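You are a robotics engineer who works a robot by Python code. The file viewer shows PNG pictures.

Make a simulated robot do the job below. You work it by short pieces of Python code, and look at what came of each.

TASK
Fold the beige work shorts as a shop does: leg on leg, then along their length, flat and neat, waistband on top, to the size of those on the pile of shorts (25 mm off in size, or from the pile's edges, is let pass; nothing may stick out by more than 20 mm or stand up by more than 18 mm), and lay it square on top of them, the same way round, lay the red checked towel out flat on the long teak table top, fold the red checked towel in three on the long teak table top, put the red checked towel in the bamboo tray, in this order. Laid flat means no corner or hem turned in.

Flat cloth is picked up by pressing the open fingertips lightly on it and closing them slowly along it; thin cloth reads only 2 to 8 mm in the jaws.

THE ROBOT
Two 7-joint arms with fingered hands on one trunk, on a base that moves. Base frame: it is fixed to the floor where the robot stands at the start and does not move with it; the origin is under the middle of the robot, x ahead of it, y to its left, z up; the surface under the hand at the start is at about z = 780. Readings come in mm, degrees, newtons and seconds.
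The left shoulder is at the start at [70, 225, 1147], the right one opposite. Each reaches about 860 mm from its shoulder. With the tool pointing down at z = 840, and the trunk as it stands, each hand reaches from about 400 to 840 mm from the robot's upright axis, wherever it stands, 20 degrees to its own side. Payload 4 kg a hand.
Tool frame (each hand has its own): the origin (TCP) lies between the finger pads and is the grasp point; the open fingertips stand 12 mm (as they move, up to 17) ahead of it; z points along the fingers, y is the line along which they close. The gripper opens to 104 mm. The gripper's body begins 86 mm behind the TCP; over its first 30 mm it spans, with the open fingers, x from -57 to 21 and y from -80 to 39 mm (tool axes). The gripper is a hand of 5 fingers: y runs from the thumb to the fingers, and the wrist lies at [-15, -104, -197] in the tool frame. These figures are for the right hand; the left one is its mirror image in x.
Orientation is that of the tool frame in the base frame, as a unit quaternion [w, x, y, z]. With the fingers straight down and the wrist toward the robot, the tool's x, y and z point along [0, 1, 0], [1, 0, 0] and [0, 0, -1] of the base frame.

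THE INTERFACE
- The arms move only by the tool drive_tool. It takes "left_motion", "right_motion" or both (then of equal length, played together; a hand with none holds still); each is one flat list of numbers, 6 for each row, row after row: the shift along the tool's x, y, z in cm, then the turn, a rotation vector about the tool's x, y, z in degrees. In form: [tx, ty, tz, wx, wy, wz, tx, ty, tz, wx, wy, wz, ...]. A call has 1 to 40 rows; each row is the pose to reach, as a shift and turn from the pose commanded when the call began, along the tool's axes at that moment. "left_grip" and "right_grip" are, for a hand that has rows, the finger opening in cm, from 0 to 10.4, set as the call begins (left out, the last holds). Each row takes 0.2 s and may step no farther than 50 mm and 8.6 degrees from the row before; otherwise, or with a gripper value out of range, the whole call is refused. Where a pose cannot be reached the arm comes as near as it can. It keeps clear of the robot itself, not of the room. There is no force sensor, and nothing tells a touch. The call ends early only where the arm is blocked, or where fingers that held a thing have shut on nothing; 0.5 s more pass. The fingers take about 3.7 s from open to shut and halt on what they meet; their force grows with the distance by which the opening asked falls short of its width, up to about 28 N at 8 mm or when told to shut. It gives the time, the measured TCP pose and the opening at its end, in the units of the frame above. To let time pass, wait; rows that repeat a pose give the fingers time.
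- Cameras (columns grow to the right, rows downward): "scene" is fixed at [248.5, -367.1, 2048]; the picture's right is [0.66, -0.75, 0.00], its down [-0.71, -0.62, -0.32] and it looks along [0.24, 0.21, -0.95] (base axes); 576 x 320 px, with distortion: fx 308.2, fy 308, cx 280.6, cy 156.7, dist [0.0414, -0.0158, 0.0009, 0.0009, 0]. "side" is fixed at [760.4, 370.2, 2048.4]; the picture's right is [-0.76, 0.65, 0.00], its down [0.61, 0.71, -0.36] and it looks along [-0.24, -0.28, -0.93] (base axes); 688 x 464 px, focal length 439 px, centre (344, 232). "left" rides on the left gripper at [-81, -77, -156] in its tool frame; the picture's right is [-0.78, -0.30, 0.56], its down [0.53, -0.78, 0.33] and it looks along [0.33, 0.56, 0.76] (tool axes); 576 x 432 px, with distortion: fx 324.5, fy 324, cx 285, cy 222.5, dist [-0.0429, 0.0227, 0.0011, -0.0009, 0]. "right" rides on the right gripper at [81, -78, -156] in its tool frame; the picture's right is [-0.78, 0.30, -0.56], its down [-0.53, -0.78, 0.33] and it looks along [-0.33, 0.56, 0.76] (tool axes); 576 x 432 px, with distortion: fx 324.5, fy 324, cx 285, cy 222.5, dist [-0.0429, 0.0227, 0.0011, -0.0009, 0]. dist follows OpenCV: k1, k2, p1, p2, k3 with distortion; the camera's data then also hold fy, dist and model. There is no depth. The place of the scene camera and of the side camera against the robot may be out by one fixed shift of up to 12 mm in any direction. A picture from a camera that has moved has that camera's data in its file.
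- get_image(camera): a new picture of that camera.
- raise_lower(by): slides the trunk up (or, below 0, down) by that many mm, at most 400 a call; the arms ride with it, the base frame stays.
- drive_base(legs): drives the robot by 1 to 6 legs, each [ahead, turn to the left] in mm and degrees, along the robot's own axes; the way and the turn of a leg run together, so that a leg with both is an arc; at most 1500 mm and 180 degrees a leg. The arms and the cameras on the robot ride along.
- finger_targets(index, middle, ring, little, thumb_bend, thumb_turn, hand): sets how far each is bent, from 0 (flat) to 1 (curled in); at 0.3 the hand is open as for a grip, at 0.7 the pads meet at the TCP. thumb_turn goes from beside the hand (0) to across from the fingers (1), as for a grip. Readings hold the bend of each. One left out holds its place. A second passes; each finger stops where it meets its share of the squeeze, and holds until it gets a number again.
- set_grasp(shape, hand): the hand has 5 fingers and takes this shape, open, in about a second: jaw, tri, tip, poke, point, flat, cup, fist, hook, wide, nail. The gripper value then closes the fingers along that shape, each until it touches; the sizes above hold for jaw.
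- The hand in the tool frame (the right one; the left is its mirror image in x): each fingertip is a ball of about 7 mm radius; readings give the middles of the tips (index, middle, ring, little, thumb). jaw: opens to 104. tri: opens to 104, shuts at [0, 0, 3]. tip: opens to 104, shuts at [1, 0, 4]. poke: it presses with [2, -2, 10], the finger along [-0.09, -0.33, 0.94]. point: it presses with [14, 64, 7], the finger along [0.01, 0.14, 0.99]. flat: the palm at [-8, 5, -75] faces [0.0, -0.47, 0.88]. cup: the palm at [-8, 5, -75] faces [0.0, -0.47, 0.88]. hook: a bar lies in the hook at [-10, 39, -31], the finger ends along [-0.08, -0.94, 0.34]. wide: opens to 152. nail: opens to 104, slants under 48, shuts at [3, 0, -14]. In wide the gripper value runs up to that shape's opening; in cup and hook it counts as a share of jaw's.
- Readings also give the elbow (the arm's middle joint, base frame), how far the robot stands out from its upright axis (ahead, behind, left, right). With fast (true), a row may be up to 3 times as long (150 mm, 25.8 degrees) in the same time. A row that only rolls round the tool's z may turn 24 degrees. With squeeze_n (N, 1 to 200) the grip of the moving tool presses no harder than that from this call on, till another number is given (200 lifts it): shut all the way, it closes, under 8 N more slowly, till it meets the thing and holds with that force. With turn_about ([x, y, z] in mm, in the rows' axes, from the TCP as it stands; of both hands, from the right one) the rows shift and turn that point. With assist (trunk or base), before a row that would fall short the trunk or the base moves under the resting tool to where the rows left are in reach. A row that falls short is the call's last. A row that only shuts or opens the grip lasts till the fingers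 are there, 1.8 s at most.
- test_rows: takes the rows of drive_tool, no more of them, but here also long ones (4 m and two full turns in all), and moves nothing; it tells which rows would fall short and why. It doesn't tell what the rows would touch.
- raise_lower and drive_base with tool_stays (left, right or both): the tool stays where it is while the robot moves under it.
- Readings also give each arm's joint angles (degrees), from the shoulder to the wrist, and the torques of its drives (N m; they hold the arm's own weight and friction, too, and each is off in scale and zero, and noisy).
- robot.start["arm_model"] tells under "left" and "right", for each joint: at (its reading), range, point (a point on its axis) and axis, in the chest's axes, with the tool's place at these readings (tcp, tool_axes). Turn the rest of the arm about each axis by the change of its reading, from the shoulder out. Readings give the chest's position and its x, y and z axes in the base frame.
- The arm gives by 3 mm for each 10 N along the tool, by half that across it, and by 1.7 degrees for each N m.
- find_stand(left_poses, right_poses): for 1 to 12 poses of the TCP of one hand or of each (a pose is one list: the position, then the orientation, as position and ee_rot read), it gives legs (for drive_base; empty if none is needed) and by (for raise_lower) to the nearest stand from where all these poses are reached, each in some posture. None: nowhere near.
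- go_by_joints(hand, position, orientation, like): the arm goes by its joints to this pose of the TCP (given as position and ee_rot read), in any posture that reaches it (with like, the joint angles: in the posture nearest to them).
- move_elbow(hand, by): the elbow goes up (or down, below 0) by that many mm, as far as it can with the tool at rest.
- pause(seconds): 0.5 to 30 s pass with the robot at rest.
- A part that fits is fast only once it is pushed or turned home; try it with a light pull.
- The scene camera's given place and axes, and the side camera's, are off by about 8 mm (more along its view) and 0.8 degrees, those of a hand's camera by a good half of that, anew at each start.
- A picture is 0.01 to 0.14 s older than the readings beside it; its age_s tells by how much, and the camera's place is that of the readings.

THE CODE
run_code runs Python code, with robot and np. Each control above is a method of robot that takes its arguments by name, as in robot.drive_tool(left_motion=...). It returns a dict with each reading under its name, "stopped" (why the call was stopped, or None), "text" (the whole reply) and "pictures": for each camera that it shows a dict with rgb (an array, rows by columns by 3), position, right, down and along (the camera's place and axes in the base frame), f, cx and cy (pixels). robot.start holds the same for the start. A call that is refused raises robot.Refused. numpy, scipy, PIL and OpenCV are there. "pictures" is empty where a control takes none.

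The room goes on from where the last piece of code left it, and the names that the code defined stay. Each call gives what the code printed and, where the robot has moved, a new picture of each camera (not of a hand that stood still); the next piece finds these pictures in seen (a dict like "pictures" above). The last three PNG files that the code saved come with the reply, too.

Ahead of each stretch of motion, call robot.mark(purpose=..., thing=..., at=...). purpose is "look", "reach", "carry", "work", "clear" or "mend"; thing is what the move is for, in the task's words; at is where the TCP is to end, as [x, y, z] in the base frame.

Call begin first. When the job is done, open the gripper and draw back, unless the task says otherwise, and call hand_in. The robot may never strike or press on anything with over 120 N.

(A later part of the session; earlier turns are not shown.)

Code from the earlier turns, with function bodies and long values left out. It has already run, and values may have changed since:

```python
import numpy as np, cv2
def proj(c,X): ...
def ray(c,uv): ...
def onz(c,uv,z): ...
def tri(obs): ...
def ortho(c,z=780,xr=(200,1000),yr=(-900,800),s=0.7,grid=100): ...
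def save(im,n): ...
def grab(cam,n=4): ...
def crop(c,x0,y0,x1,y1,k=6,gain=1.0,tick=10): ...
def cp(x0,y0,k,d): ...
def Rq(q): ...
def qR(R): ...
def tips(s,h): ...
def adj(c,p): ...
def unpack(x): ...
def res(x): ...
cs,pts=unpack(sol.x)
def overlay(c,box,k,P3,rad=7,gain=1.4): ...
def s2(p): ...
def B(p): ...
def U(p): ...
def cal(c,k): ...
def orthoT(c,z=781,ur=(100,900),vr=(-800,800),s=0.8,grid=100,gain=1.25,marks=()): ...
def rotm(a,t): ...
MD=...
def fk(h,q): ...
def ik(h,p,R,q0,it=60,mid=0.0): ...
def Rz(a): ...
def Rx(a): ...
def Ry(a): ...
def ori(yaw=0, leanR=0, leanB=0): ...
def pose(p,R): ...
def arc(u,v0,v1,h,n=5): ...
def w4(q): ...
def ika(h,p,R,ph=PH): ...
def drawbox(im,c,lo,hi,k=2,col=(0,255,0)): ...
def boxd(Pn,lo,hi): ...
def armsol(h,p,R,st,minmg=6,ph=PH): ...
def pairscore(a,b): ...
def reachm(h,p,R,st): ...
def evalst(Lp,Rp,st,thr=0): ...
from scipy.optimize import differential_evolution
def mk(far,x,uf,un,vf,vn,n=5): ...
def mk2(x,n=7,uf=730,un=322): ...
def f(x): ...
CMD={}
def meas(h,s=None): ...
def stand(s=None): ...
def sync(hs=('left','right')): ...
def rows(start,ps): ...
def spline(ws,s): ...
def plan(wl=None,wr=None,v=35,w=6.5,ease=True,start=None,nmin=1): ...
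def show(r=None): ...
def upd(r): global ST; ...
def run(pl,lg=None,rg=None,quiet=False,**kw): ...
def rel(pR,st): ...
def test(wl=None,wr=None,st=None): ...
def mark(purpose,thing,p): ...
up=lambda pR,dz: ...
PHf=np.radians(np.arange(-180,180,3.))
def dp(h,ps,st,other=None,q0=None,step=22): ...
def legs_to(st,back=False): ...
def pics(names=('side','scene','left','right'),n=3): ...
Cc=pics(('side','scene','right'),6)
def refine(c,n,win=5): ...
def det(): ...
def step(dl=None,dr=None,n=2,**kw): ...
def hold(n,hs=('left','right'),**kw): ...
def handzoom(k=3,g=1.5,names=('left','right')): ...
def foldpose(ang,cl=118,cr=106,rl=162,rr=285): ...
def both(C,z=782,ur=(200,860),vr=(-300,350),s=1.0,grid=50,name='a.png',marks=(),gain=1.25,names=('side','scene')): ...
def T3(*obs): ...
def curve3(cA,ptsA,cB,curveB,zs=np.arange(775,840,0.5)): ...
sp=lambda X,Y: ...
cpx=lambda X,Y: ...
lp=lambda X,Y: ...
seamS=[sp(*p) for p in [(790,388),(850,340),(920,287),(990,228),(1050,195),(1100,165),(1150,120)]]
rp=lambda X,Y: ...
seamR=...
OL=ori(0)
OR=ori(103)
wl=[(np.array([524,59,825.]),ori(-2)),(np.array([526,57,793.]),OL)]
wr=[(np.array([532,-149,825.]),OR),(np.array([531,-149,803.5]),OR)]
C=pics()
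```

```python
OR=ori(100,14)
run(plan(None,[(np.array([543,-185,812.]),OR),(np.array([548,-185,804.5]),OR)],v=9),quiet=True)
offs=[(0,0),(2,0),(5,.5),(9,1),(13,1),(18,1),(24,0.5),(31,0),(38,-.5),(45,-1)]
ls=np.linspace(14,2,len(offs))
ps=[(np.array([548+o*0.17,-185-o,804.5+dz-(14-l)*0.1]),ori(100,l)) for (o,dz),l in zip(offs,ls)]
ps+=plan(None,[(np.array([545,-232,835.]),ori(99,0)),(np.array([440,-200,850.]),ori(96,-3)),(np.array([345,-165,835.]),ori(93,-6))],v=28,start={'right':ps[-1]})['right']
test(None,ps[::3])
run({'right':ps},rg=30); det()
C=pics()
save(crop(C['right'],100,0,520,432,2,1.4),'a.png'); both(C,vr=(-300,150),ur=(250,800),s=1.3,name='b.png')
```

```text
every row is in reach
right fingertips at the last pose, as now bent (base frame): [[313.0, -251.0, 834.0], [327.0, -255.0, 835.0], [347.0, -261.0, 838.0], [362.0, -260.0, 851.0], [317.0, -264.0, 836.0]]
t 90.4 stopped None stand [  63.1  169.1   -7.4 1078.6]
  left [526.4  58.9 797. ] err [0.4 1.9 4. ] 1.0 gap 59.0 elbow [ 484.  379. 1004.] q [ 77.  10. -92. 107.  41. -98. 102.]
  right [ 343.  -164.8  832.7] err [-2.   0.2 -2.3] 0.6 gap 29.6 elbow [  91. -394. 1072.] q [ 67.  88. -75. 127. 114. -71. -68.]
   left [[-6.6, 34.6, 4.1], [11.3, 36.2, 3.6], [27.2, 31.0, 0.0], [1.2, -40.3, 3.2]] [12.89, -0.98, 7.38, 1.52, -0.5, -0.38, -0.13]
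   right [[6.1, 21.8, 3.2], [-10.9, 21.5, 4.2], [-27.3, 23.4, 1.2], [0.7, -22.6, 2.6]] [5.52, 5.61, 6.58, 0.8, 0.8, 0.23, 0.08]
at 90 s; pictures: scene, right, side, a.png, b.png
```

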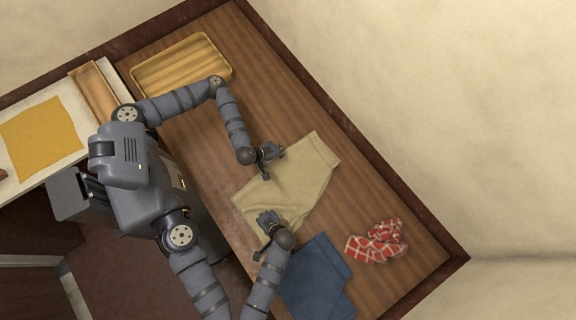

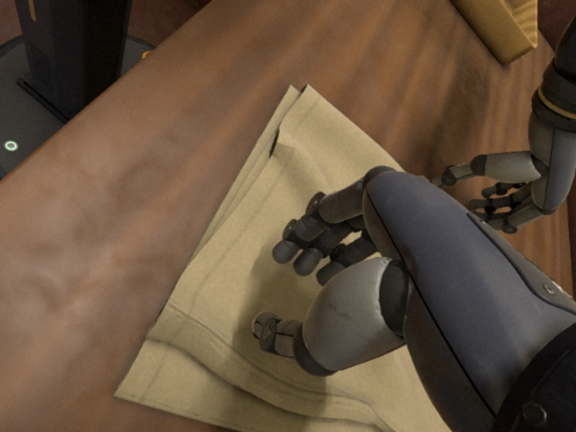

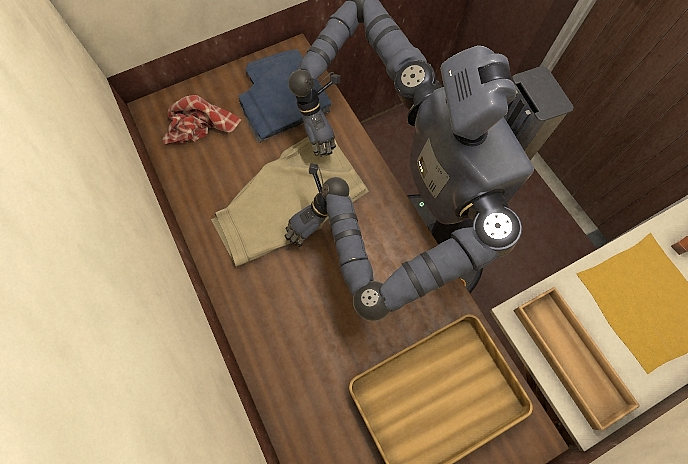

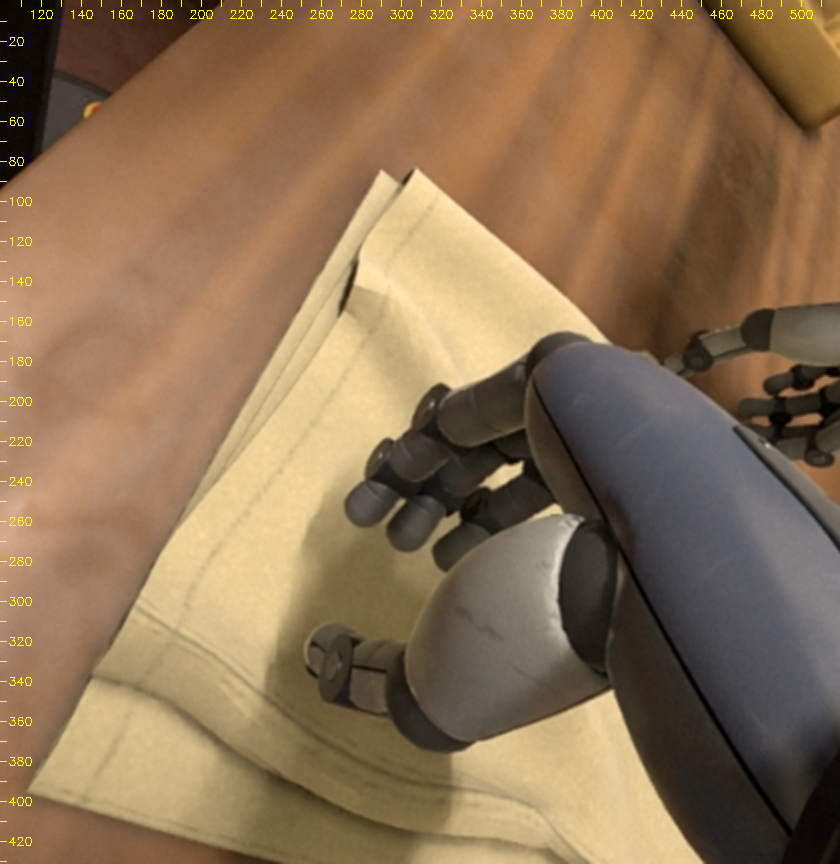

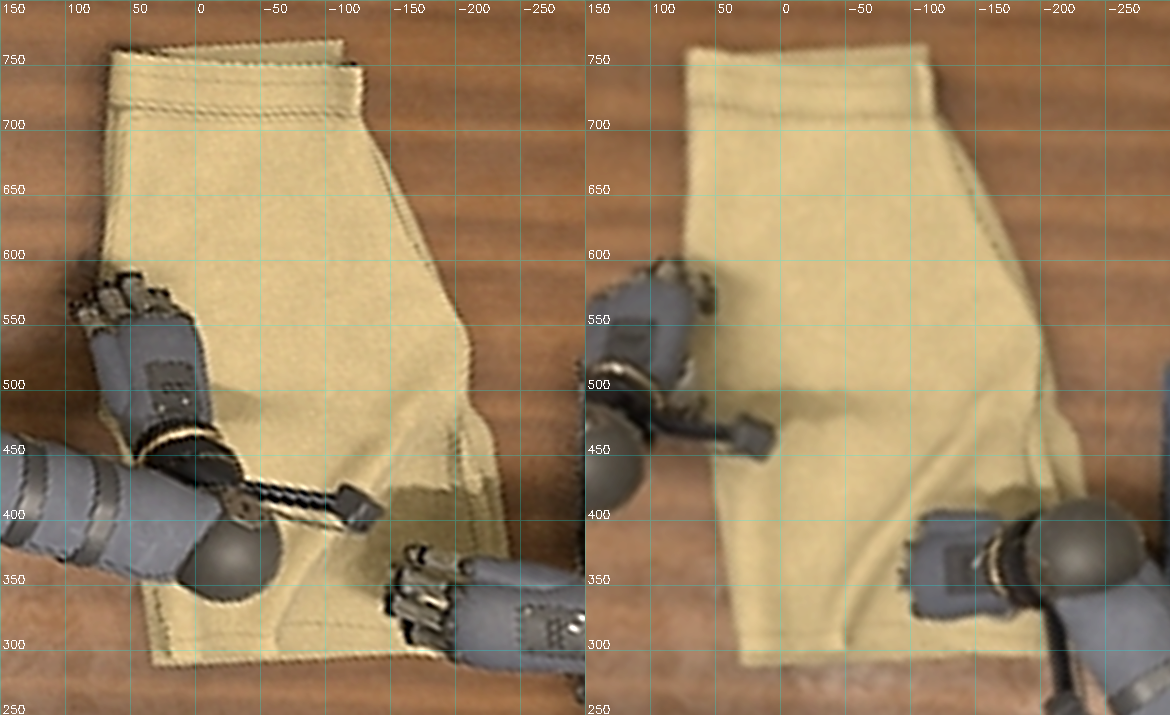

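```python
print('seam',U(onz(C['right'],[(168,301),(200,320),(250,357),(300,388),(365,402)],794)))
print('roll',U(onz(C['right'],[(146,338),(190,355),(250,397),(300,415)],787)))
print('lower',U(onz(C['right'],[(113,395),(290,85)],782)),'ridge',U(onz(C['right'],[(279,130),(308,84)],795)))
OL=ori(-70); OR=ori(93,-8)
wl=[(np.array([520,57,830.]),ori(-8)),(np.array([430,32,845.]),ori(-40)),(np.array([345,8,822.]),ori(-67)),(np.array([340,5,794.]),OL)]
wr=[(np.array([338,-170,828.]),ori(93,-7)),(np.array([334,-172,822.]),OR),(np.array([331,-174,814.]),OR),(np.array([330,-174,808.]),OR)]
test(wl,wr)
```

```text
seam [[ 295.3 -198.6  794. ]
 [ 317.9 -199.   794. ]
 [ 358.4 -203.5  794. ]
 [ 402.  -205.5  794. ]
 [ 461.2 -192.3  794. ]]
roll [[ 296.9 -221.   787. ]
 [ 324.8 -218.2  787. ]
 [ 373.3 -223.7  787. ]
 [ 414.2 -219.9  787. ]]
lower [[ 298.8 -252.9  782. ]
 [ 285.9   26.5  782. ]] ridge [[297.6 -39.6 795. ]
 [297.8  29.  795. ]]
every row is in reach
left fingertips at the last pose, as now bent (base frame): [[331.0, -105.0, 792.0], [348.0, -104.0, 792.0], [364.0, -97.0, 796.0], [379.0, -97.0, 808.0], [330.0, -30.0, 793.0]]
right fingertips at the last pose, as now bent (base frame): [[277.0, -223.0, 798.0], [294.0, -226.0, 798.0], [311.0, -227.0, 801.0], [326.0, -227.0, 813.0], [275.0, -267.0, 805.0]]
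at 90 s; pictures: scene, side
```

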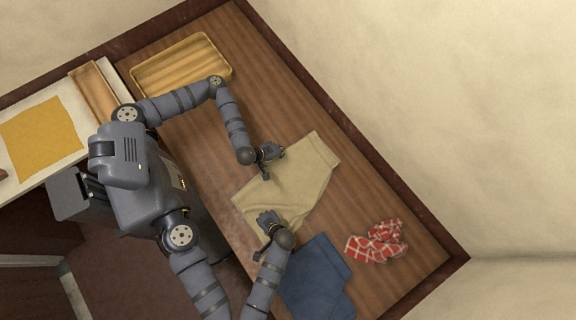

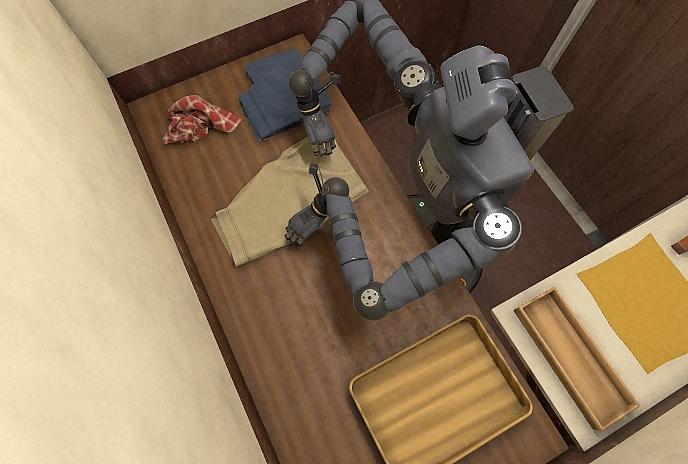

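```python
wl=[(np.array([520,57,830.]),ori(-8)),(np.array([430,32,845.]),ori(-40)),(np.array([345,10,822.]),ori(-67)),(np.array([340,8,793.]),OL)]
wr=[(np.array([338,-180,828.]),ori(93,-7)),(np.array([334,-190,822.]),OR),(np.array([331,-197,814.]),OR),(np.array([330,-197,802.3]),OR)]
mark('work','beige work shorts',[330,-244,802])
run(plan(wl,wr,v=26),lg=10,rg=60); det()
run(plan(None,[(np.array([333,-243,802.3]),OR)],v=7)); det()
C=pics()
save(crop(C['right'],100,0,520,432,2,1.4),'a.png'); both(C,vr=(-300,150),ur=(250,800),s=1.3,name='b.png')
```

```text
time: 91.6
left_position: [479.1, -63.2, 842.5]
left_ee_rot: [-0.002, 0.901, 0.433, 0.0]
left_finger_gap: 12.4
left_shape: jaw
left_bend: [0.64, 0.64, 0.65, 0.65, 0.66, 1.0]
left_fingertips: [[-6.4, 13.8, 4.4], [10.6, 14.0, 3.8], [26.8, 13.7, 0.7], [43.0, 16.1, -12.0], [0.7, -13.0, 2.7]]
left_joint angles: [82.0, 14.1, -90.5, 118.3, 45.3, -88.9, 85.9]
left_joint torques: [13.92, -1.27, 9.25, 0.94, -0.79, -0.03, -0.05]
left_elbow: [568.0, 279.0, 1034.0]
right_position: [282.0, -257.2, 821.7]
right_ee_rot: [-0.01, 0.092, 0.994, -0.06]
right_finger_gap: 60.1
right_shape: jaw
right_bend: [0.47, 0.47, 0.47, 0.47, 0.47, 1.0]
right_fingertips: [[5.6, 37.2, 3.6], [-10.7, 36.9, 3.4], [-27.5, 36.8, 0.8], [-43.2, 40.4, -12.3], [0.2, -38.0, 2.8]]
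right_joint angles: [65.5, 91.0, -76.0, 126.3, 113.0, -70.2, -71.6]
right_joint torques: [4.82, 7.73, 5.99, 1.4, 0.67, 0.27, 0.06]
right_elbow: [-16.0, -399.0, 1079.0]
left joints allow a turn about the tool's z of: [230.0, -100.0]
right joints allow a turn about the tool's z of: [50.0, -160.0]
trunk travel left (down, up): [-575.0, 365.0]
robot x, y, heading: [97.5, 146.7, -20.8]
stands out: [490.0, 270.0, 340.0, 620.0]
chest position: [100.4, 149.8, 1080.2]
chest axes: [[0.9356, -0.353, 0.0003], [0.353, 0.9356, 0.0004], [-0.0004, -0.0002, 1.0]]
stopped in row 5 (left hand): the held thing left the tool; the commanded pose is now the measured one
t 91.6 stopped stopped in row 5 (left hand): the held thing left the tool; the commanded pose is now the measured one stand [  63.2  168.9   -7.4 1080.2]
  left [480.8  48.7 842.5] err [0. 0. 0.] 0.0 gap 12.4 elbow [ 489.  402. 1034.] q [ 82.  14. -90. 118.  45. -89.  86.]
  right [ 333.6 -185.4  821.7] err [0. 0. 0.] 0.0 gap 60.1 elbow [  76. -392. 1079.] q [ 66.  91. -76. 126. 113. -70. -72.]
   left [[-6.4, 13.8, 4.4], [10.6, 14.0, 3.8], [26.8, 13.7, 0.7], [0.7, -13.0, 2.7]] [13.92, -1.27, 9.25, 0.94, -0.79, -0.03, -0.05]
   right [[5.6, 37.2, 3.6], [-10.7, 36.9, 3.4], [-27.5, 36.8, 0.8], [0.2, -38.0, 2.8]] [4.82, 7.73, 5.99, 1.4, 0.67, 0.27, 0.06]
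t 93.9 stopped None stand [  63.6  169.    -7.4 1080.2]
  left [480.9  48.5 842.7] err [ 0.1 -0.2  0.2] 0.0 gap 11.3 elbow [ 489.  402. 1035.] q [ 82.  14. -90. 118.  45. -89.  86.]
  right [ 333.2 -242.9  802.2] err [ 0.2  0.1 -0.1] 0.2 gap 60.7 elbow [  60. -391. 1086.] q [ 63.  94. -77. 118. 114. -71. -83.]
   left [[-6.1, 11.9, 3.7], [10.7, 12.4, 2.9], [27.2, 13.4, 1.5], [0.7, -13.0, 2.7]] [14.26, -1.03, 9.32, 1.21, -0.81, -0.01, 0.04]
   right [[5.6, 37.2, 3.6], [-10.7, 36.9, 3.4], [-27.5, 36.8, 0.8], [0.2, -38.0, 2.8]] [4.38, 9.85, 6.61, 0.89, 0.64, 0.14, 0.05]
at 94 s; pictures: scene, right, left, side, a.png, b.png
```

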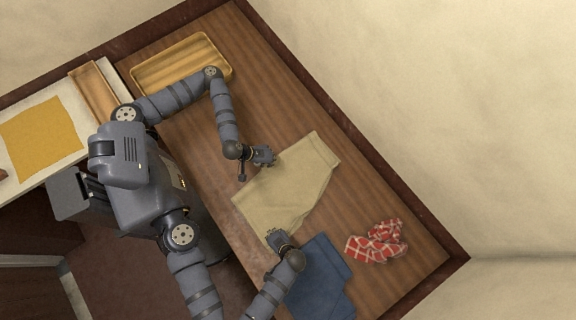

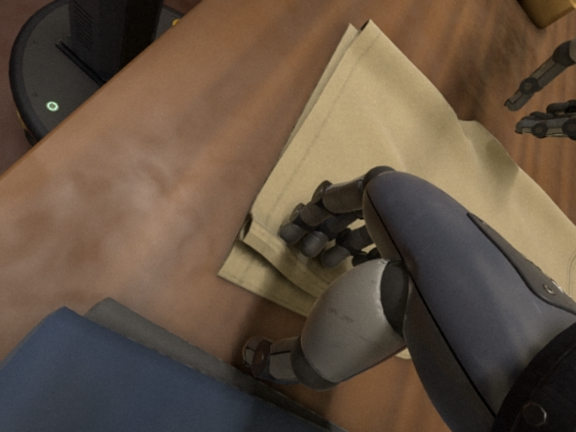

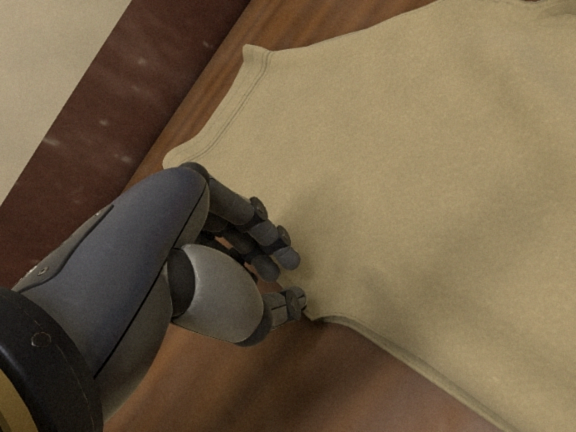

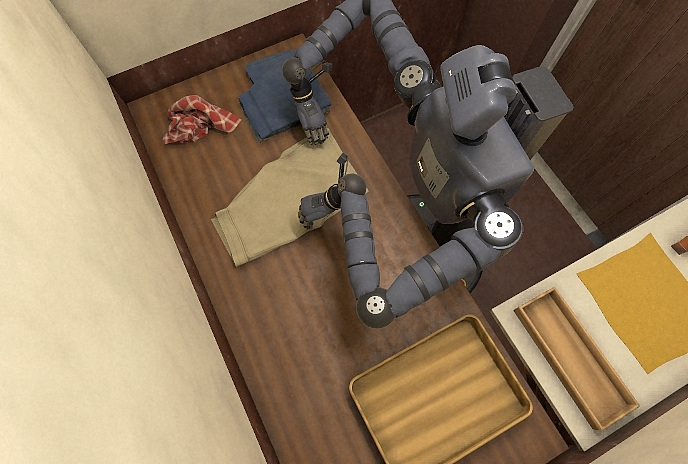

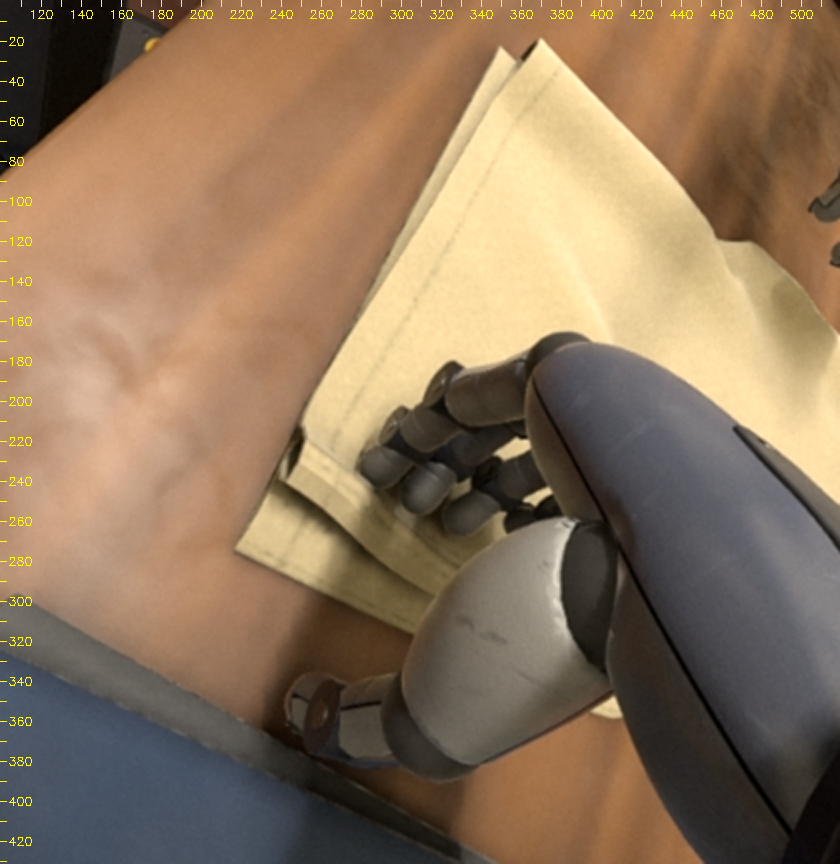

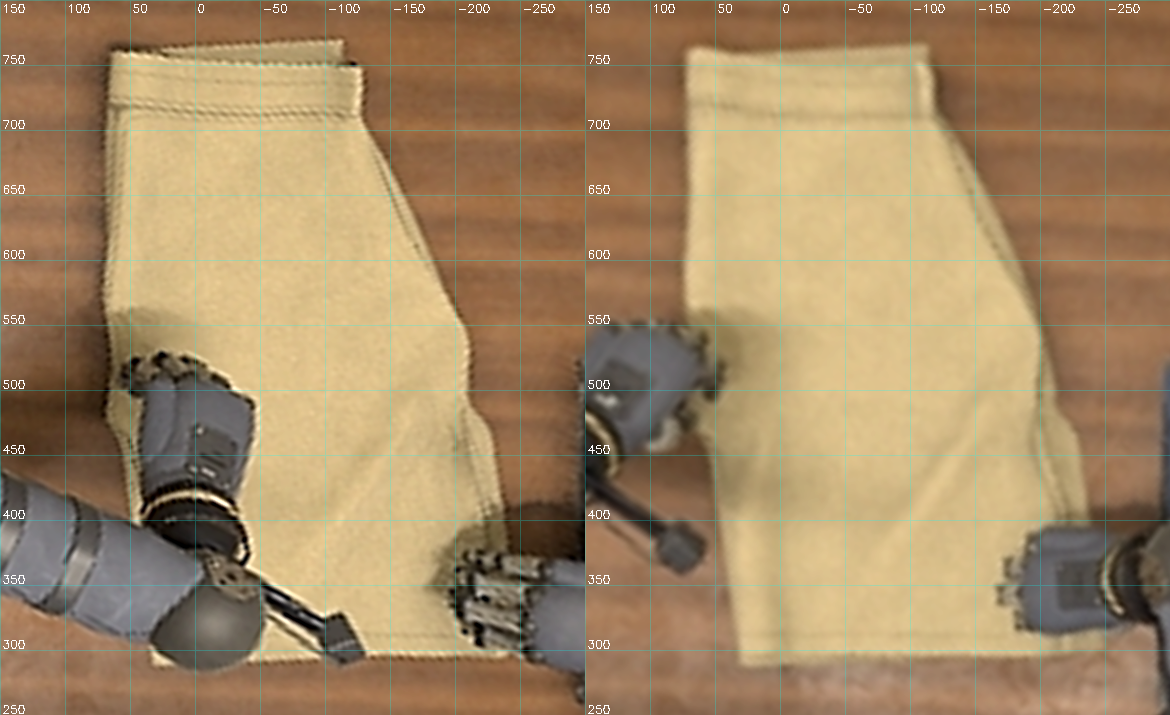

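```python
class Stop(Exception): pass
_run=run
def run(pl,lg=None,rg=None,quiet=False,**kw):
    r=_run(pl,lg,rg,quiet,**kw)
    if r['stopped']: raise Stop(r['stopped'])
    return r
ps=[(np.array([333,-243-o,802.3-dz]),OR) for o,dz in [(1,.4),(2,.8),(3,1.2),(5,1.6),(7,2),(9,2.3),(12,2.4),(16,2.4),(20,2.2),(22,2)]]
run({'right':ps},rg=22); det()
C=pics()
save(crop(C['right'],100,0,520,432,2,1.4),'a.png'); both(C,vr=(-300,150),ur=(250,800),s=1.3,name='b.png')
```

```text
t 96.3 stopped None stand [  63.6  169.    -7.4 1080.2]
  left [480.9  48.5 842.7] err [ 0.1 -0.2  0.2] 0.0 gap 11.3 elbow [ 489.  402. 1035.] q [ 82.  14. -90. 118.  45. -89.  86.]
  right [ 333.2 -265.1  800.1] err [ 0.2 -0.1 -0.2] 0.3 gap 20.4 elbow [  56. -391. 1088.] q [ 62.  95. -77. 115. 116. -73. -88.]
   left [[-6.1, 11.9, 3.7], [10.7, 12.4, 2.9], [27.2, 13.4, 1.5], [0.7, -13.0, 2.7]] [14.19, -0.79, 9.05, 1.42, -0.82, 0.0, -0.01]
   right [[6.6, 17.9, 3.9], [-11.7, 18.4, 3.7], [-27.4, 18.9, -0.5], [0.7, -19.6, 3.2]] [4.81, 8.16, 6.57, 1.14, 0.63, -0.07, 0.09]
at 96 s; pictures: scene, right, side, a.png, b.png
```

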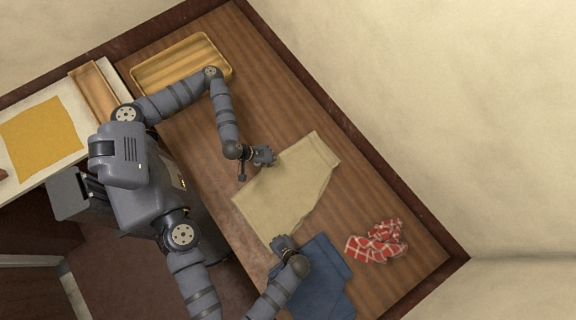

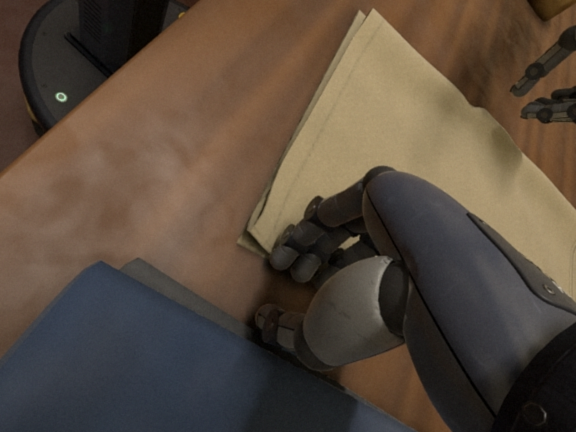

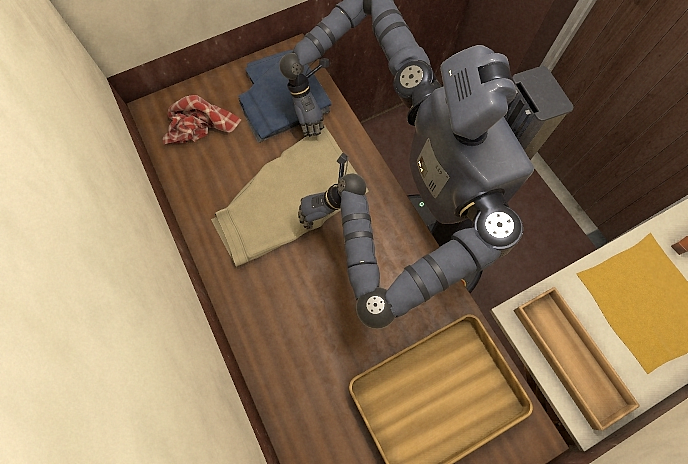

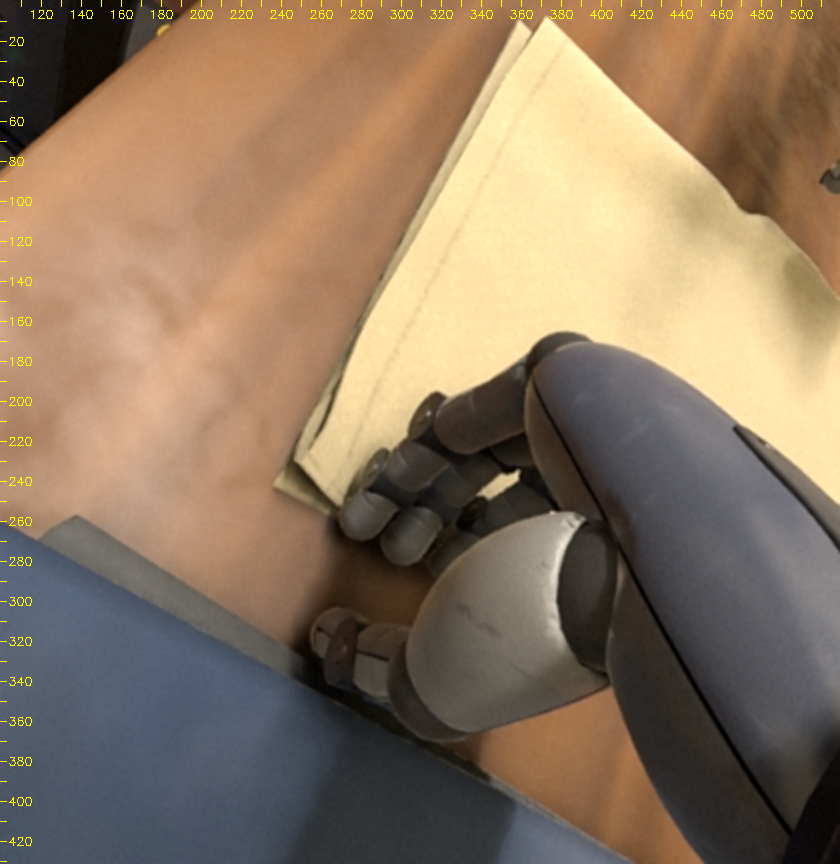

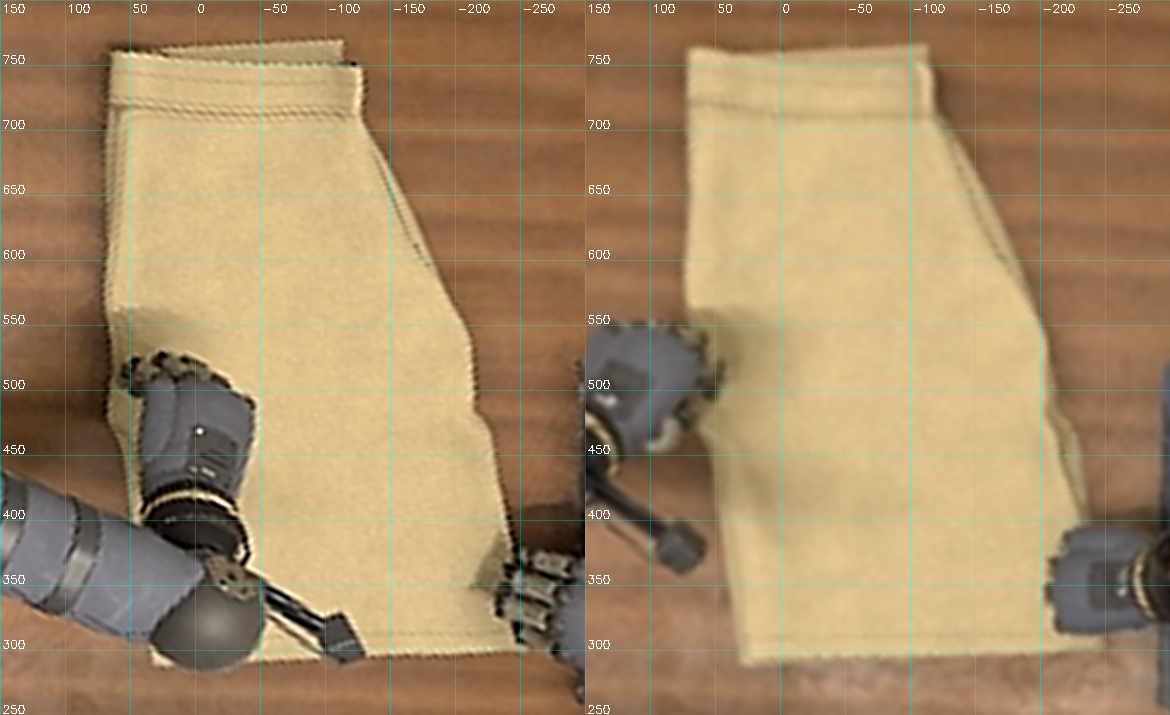

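```python
obsR=[[89,4,-89,118,76,-57,22],[70,-11,-93,104,61,-60,16],[108,-1,-86,116,95,-50,22],[76,91,-62,133,130,-78,-56],[103,38,-65,133,120,-69,2],[106,5,-82,119,98,-55,19],[67,87,-73,137,116,-63,-57],[60,94,-79,128,118,-61,-77],[67,101,-75,116,128,-74,-84],[76,54,-75,84,118,-87,-81],[69,56,-73,72,128,-88,-96],[67,88,-75,127,114,-71,-68]]
obsL=[[101,21,-76,97,67,-97,71],[74,30,-65,53,103,-78,-65],[81,30,-67,59,102,-77,-56],[84,-2,-76,40,91,-57,-41],[86,18,-71,56,98,-71,-46],[85,15,-91,101,42,-71,64],[83,14,-87,115,47,-99,95],[77,10,-93,107,41,-98,102]]
def sim(h,q,ps,w=np.ones(7),sub=3):
    q=np.array(q,float); out=[]
    for p,R in ps:
        r=ika(h,p,R,np.radians(np.arange(-180,180,1.)))
        if r is None: out.append(None); continue
        Q,El,Wr,mg=r; c=(((Q-q)*w)**2).sum(1)+1e6*(mg<2); i=c.argmin(); q=Q[i]; out.append((q,El[i]))
    return out
for h,ob in (('right',obsR),('left',obsL)):
    rg=MD[h]['rg']; mid=rg.mean(1); half=(rg[:,1]-rg[:,0])/2
    for a,b in zip(ob[:-1],ob[1:]):
        pa,Ra,_,_=fk(h,a); pb,Rb,Pb,_=fk(h,b); pp,RR=spline([(pa,Ra),(pb,Rb)],np.linspace(0,1,14))
        o=sim(h,a,list(zip(pp,RR.as_matrix())))[-1]
        Q,El,Wr,mg=ika(h,pb,Rb,np.radians(np.arange(-180,180,1.))); c=(((Q-mid)/half)**2).sum(1)+1e3*(mg<2)+1e3*(np.abs(Q-b).max(1)>100); i=c.argmin()
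        print(h,'seen',Pb[3].round(0),'min-move',o[1].round(0) if o else None,'mid-range',El[i].round(0))
```

```text
right seen [ 370. -142. -111.] min-move [ 384. -135.  -51.] mid-range [ 355. -143. -146.]
right seen [ 383. -199.  103.] min-move [ 395. -172.  -24.] mid-range [ 397. -189.   32.]
right seen [  84. -555.    6.] min-move [  85. -555.    2.] mid-range [  82. -555.   12.]
right seen [ 332. -414.   69.] min-move [ 339. -408.   57.] mid-range [ 351. -396.   33.]
right seen [ 387. -234.   94.] min-move [ 389. -233.   86.] mid-range [ 398. -222.   38.]
right seen [ 106. -553.   -9.] min-move [ 106. -554.   -2.] mid-range [ 104. -553.  -27.]
right seen [  69. -555.    5.] min-move [  86. -552.   48.] mid-range [  73. -555.   17.]
right seen [  31. -552.   22.] min-move [  34. -552.   36.] mid-range [  36. -550.   49.]
right seen [ 274. -480.  -46.] min-move [ 278. -442. -138.] mid-range [ 276. -457. -114.]
right seen [ 259. -488.  -67.] min-move [ 258. -487.  -72.] mid-range [ 257. -458. -141.]
right seen [ 100. -554.   -8.] min-move [ 100. -554.   -9.] mid-range [  99. -554.  -19.]
left seen [356. 374. -73.] min-move [356. 376. -69.] mid-range [ 355.  347. -115.]
left seen [362. 374. -39.] min-move [362. 373. -41.] mid-range [365. 348. -83.]
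left seen [398. 194. -30.] min-move [397. 192. -37.] mid-range [387. 167. -75.]
left seen [389. 309. -16.] min-move [389. 311. -10.] mid-range [389. 283. -63.]
left seen [392. 291. -29.] min-move [387. 289. -69.] mid-range [ 365.  267. -144.]
left seen [393. 286. -39.] min-move [394. 286. -20.] mid-range [ 365.  262. -144.]
left seen [390. 263. -75.] min-move [390. 263. -72.] mid-range [ 310.  224. -227.]
at 96 s; pictures: none, as the robot has not moved
```

```python
def two(u,vl,vr,z,lb): return (np.array([u,vl,z],float),ori(-4,-5,lb)),(np.array([u,vr,z],float),ori(4,5,lb))
def outward(h,p,R,st):
    a=armsol(h,p,R,st,4,PHf)
    if a is None: return None
    el=a[1][:,3]; sg=1 if h=='left' else -1; Rb=Rz(st[2]); ec=(el-np.array([st[0],st[1],st[3]]))@Rb
    ok=(a[0][:,0]>-20)&(a[0][:,1]<110)&(a[0][:,5]<0)&(a[0][:,2]<20)
    if not ok.any(): return None
    c=np.where(ok,np.abs(ec[:,2]+40)-0.5*sg*ec[:,1],1e9); i=c.argmin()
    wall=(a[1][:,:9,1]+665-a[2][:9]).min()
    return a[0][i],a[1][i],a[3][i],wall,a[2]
def seqscore(seq,verbose=False):
    s=1e9
    for (L,Rr),st in seq:
        rm=min(reachm('left',*L,st),reachm('right',*Rr,st))*1.5
        if rm<0: return rm-200
        a=outward('left',*L,st); b=outward('right',*Rr,st)
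        if a is None or b is None: return -150
        D=(np.linalg.norm(a[1][:9,None]-b[1][None],axis=-1)-a[4][:9,None]-b[4][None]).min()
        v=[rm,a[2],b[2],b[3],D]; s=min(s,min(v))
        if verbose: print(np.round(v),a[0].round(0),b[0].round(0),b[1][3].round(0))
    return s
def seq2(x):
    s1=np.array([x[0],x[1],x[2],x[3]]); s2=np.array([x[0],x[1],x[2],x[4]])
    return [(two(495,38,-180,797,0),s1),(two(495,38,-180,1100,x[5]*0.7),s2),(two(525,-330,-548,1095,x[5]),s2),(two(400,-330,-548,965,(x[5]+x[6])/2),s2),(two(262,-330,-548,822,x[6]),s2)]
r=differential_evolution(lambda x:-seqscore(seq2(x)),[(-350,60),(-300,150),(-60,0),(1080,1300),(1100,1400),(0,30),(35,50)],maxiter=40,popsize=10,seed=1,polish=False,tol=0)
print(r.fun,r.x.round(0)); seqscore(seq2(r.x),True)
```

```text
-15.687005518398088 [-136.  -41.  -32. 1131. 1226.   29.   35.]
[ 38.  87.  22. 263. 127.] [ 61.  79. -84. 115.  36. -57.  85.] [  84.  -16. -113.   45.   83.  -36.   38.] [ 124. -342. 1090.]
[ 78.  33.  47. 189. 120.] [ 31.  83. -24. 133.  36. -81.  76.] [ 83.  -2. -77.  76.  41. -57.  51.] [  99. -415. 1190.]
[ 18.  64.  36.  36. 116.] [ 83.  17. -82.  83.  16. -94.  89.] [ 82.  15. -65.  37.  96. -35. -28.] [  42. -495. 1187.]
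[151.  33.  33.  33. 114.] [  85.    8. -111.   93.   22. -104.  123.] [  82.   41. -104.   75.  150.   -1.  -59.] [ -83. -577. 1183.]
[179.  16.  18.  23. 113.] [  75.  -18. -135.   81.   35. -109.  150.] [  46.   54.  -82.   83. -126.  -12. -166.] [-201. -567. 1083.]
at 96 s; pictures: none, as the robot has not moved
```

```python
def two2(u,vl,sep,z,lb,y): return (np.array([u,vl,z],float),ori(y[0],y[2],lb)),(np.array([u,vl-sep,z],float),ori(y[1],y[3],lb))
def seq3(x,sep=205):
    s1=np.array([x[0],x[1],x[2],x[3]]); s2=np.array([x[0],x[1],x[2],x[4]]); y=x[7:11]
    return [(two2(495,38,sep,797,0,y),s1),(two2(495,38,sep,1100,x[5]*0.7,y),s2),(two2(520,-330,sep,1092,x[5],y),s2),(two2(400,-330,sep,965,(x[5]+x[6])/2,y),s2),(two2(262,-330,sep,822,x[6],y),s2)]
def camgap(L,Rr): return np.linalg.norm(L[0]+L[1]@[-81,-77,-156]-Rr[0]-Rr[1]@[81,-78,-156])
def f(x):
    sq=seq3(x); return -min(seqscore(sq),2*(camgap(*sq[0][0])-62))+0.5*(abs(x[7])+abs(x[8]))-0.4*x[6]
r=differential_evolution(f,[(-350,60),(-300,150),(-60,0),(1080,1300),(1100,1400),(0,30),(10,45),(-18,5),(-15,5),(-10,0),(-3,6)],maxiter=60,popsize=8,seed=1,polish=False,tol=0)
print(r.fun,r.x.round(0),camgap(*seq3(r.x)[0][0])); seqscore(seq3(r.x),True); XS=r.x
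```

```text
-41.59679041647823 [-123.   -2.  -29. 1118. 1134.   29.   11.   -8.    0.  -10.    2.] 90.02208938135433
[ 83.  85.  42. 259. 125.] [ 74.  73. -97. 116.  37. -54.  87.] [  83.   -5. -104.   59.   65.  -45.   50.] [ 136. -349. 1074.]
[107.  45.  48. 210. 116.] [ 64.  68. -36. 129.  45. -95.  66.] [ 81.  -2. -56.  80.  36. -76.  40.] [ 128. -368. 1092.]
[ 42.  58.  61.  61. 111.] [ 81.   5. -62.  75.   7. -94.  73.] [ 80.  18. -39.  47.  66. -51. -17.] [  60. -467. 1095.]
[169.  42.  60.  60. 116.] [  84.    7.  -87.   92.   25. -101.  102.] [ 79.  47. -76.  79.  82. -37.   3.] [ -76. -547. 1094.]
[256.  42.  49.  47. 120.] [  83.   -5. -110.   95.   38.  -97.  132.] [ 76.  64. -97.  96.  78. -24.   8.] [-173. -561. 1093.]
at 96 s; pictures: none, as the robot has not moved
```

```python
stB=np.array([-123,-2,-29,1125.]); YY=[-7,0,-8,2]
now=stand()
def inv_rel(pR,st):  # pose wanted at stand st (same trunk height as now) -> pose to take now
    return rel(pR,np.array([st[0],st[1],st[2],stand()[3]]))
La,Ra=two2(430,10,215,885,0,YY)
wl=[(np.array([490,90,870.]),ori(-15)),inv_rel(La,stB)]
wr=[(np.array([338,-258,850.]),ori(90,-5)),(np.array([480,-130,890.]),ori(55)),inv_rel(Ra,stB)]
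print(wl[-1][0],wr[-1][0])
later=[two2(495,38,205,797,0,YY),two2(495,38,205,1095,20,YY),two2(520,-330,205,1092,28,YY),two2(400,-330,205,965,25,YY),two2(262,-330,205,822,22,YY),two2(215,-330,205,822,22,YY)]
test([wl[0]]+wl+[rel(a,stB) for a,b in later],wr+[rel(b,stB) for a,b in later])
print(legs_to(stB,True))
```

```text
[573.3 384.  885. ] [652.5 184.1 885. ]
every row is in reach
left fingertips at the last pose, as now bent (base frame): [[496.0, -131.0, 778.0], [495.0, -114.0, 776.0], [495.0, -97.0, 778.0], [490.0, -80.0, 789.0], [472.0, -126.0, 769.0]]
right fingertips at the last pose, as now bent (base frame): [[530.0, -320.0, 780.0], [533.0, -336.0, 780.0], [534.0, -353.0, 783.0], [534.0, -368.0, 794.0], [497.0, -330.0, 767.0]]
[[0, 49.863339060786245], [-253.10821766965563, 0], [0, -71.49194866969808]]
at 96 s; pictures: scene, side
```

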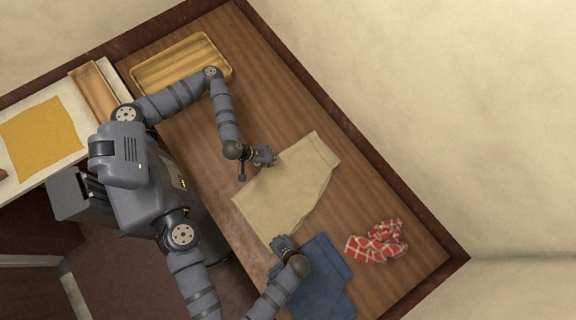

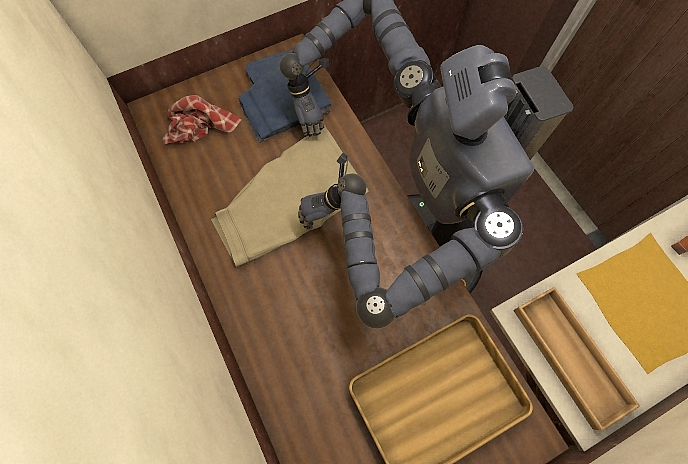

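```python
mark('reach','beige work shorts',[495,38,797])
run(plan([wl[0],(np.array([530,240,882.]),ori(0,-4)),wl[1]],wr,v=38),lg=54,rg=54)
upd(robot.drive_base(legs=legs_to(stB,True))); sync()
upd(robot.raise_lower(by=float(stB[3]-stand()[3]))); sync(); show()
C=pics(n=5); both(C,vr=(-650,150),ur=(200,820),s=1.0,name='b.png')
```

```text
t 100.6 stopped None stand [  63.7  169.3   -7.4 1079.9]
  left [573.9 384.3 884.1] err [ 0.6  0.4 -0.9] 0.3 gap 53.1 elbow [ 317.  674. 1064.] q [ 81.  72. -81. 132.  51. -80.  86.]
  right [652.6 184.7 884.9] err [ 0.1  0.6 -0.1] 0.3 gap 52.7 elbow [ 421. -147. 1042.] q [ 83.  11. -80.  86.  57. -71.  48.]
t 118.4 stopped None stand [-119.4    0.1  -30.  1125.2]
  left [434.1   2.3 929.6] err [0. 0. 0.] 0.0 gap 54.0 elbow [ 310.  368. 1108.] q [ 80.  72. -80. 132.  51. -80.  86.]
  right [ 430.  -212.1  929.8] err [0. 0. 0.] 0.0 gap 52.7 elbow [  88. -429. 1086.] q [ 83.  11. -80.  86.  57. -70.  48.]
at 118 s; pictures: scene, right, left, side, b.png
```

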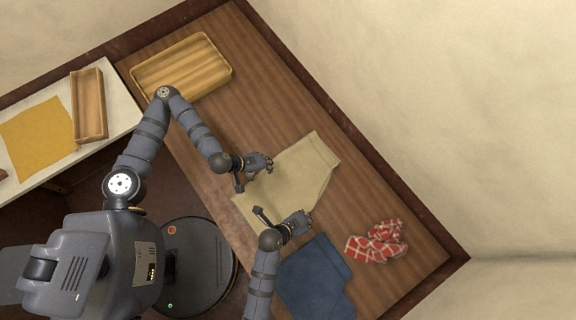

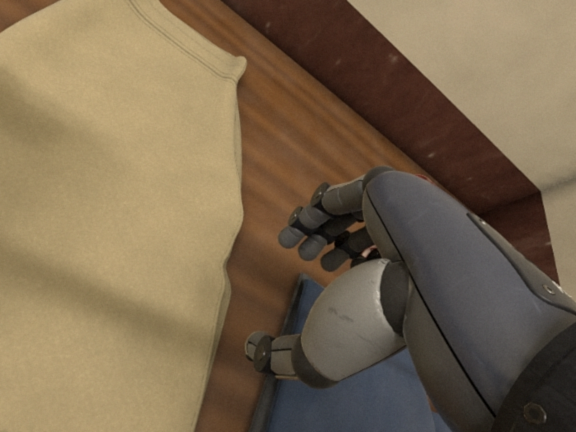

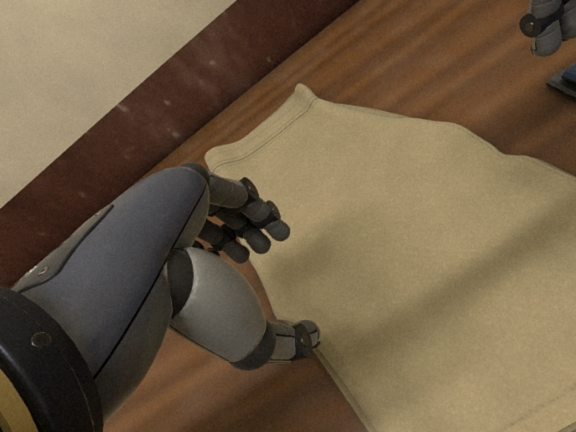

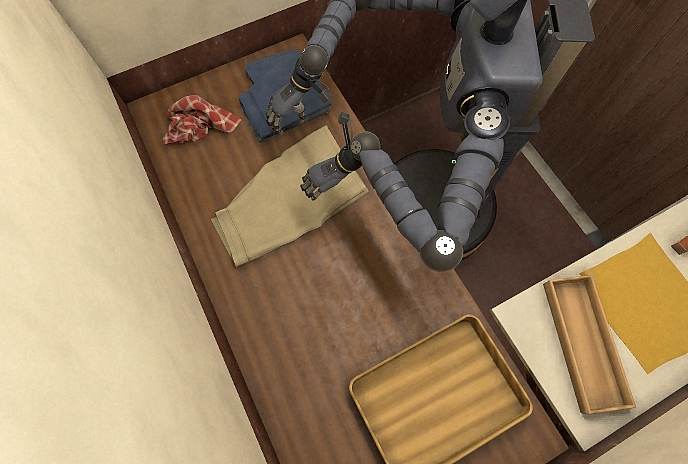

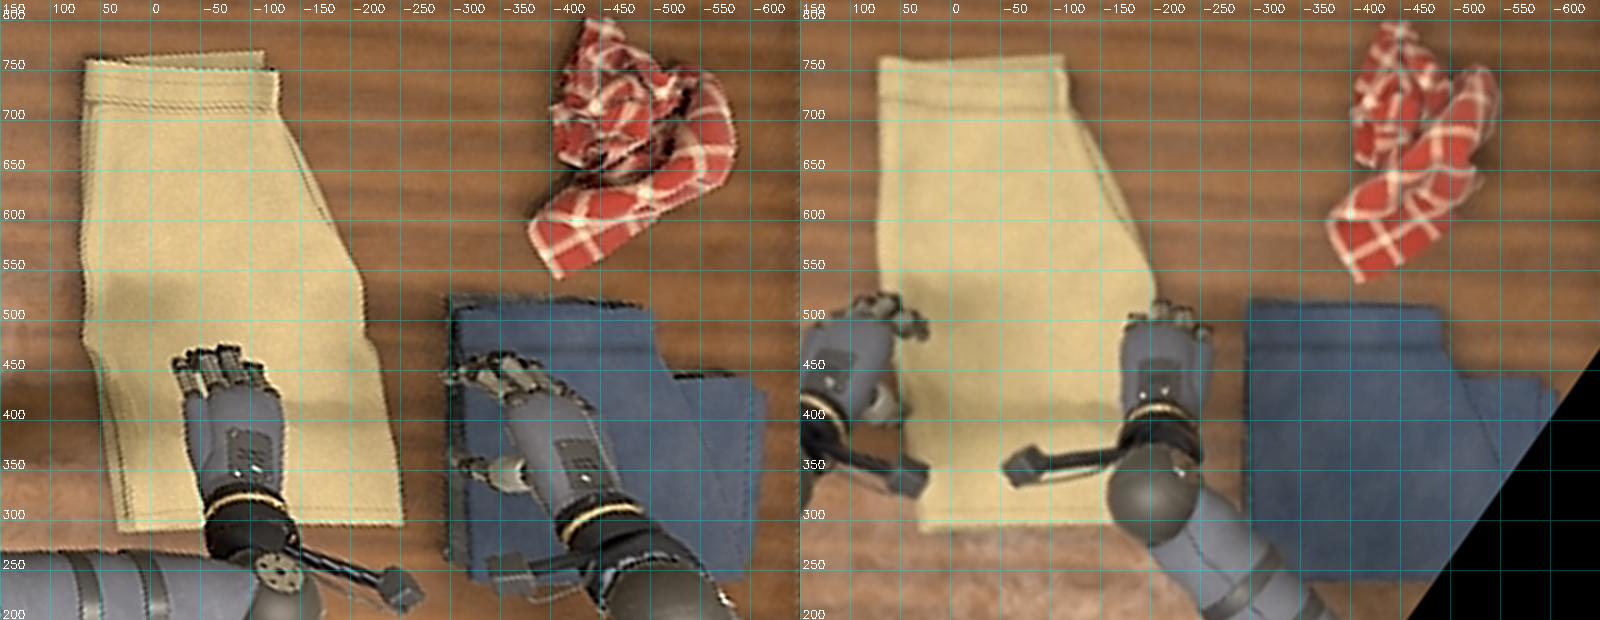

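```python
Cd=C
save(np.hstack([crop(cs['side'],485,220,688,460,3,1.1),crop(C['side'],485,220,688,460,3,1.1)]),'a.png')
save(np.hstack([crop(Cc['scene'],0,45,160,200,4,1.2),crop(C['scene'],0,45,160,200,4,1.2)]),'b.png')
```

```text
at 118 s; pictures: a.png, b.png
```

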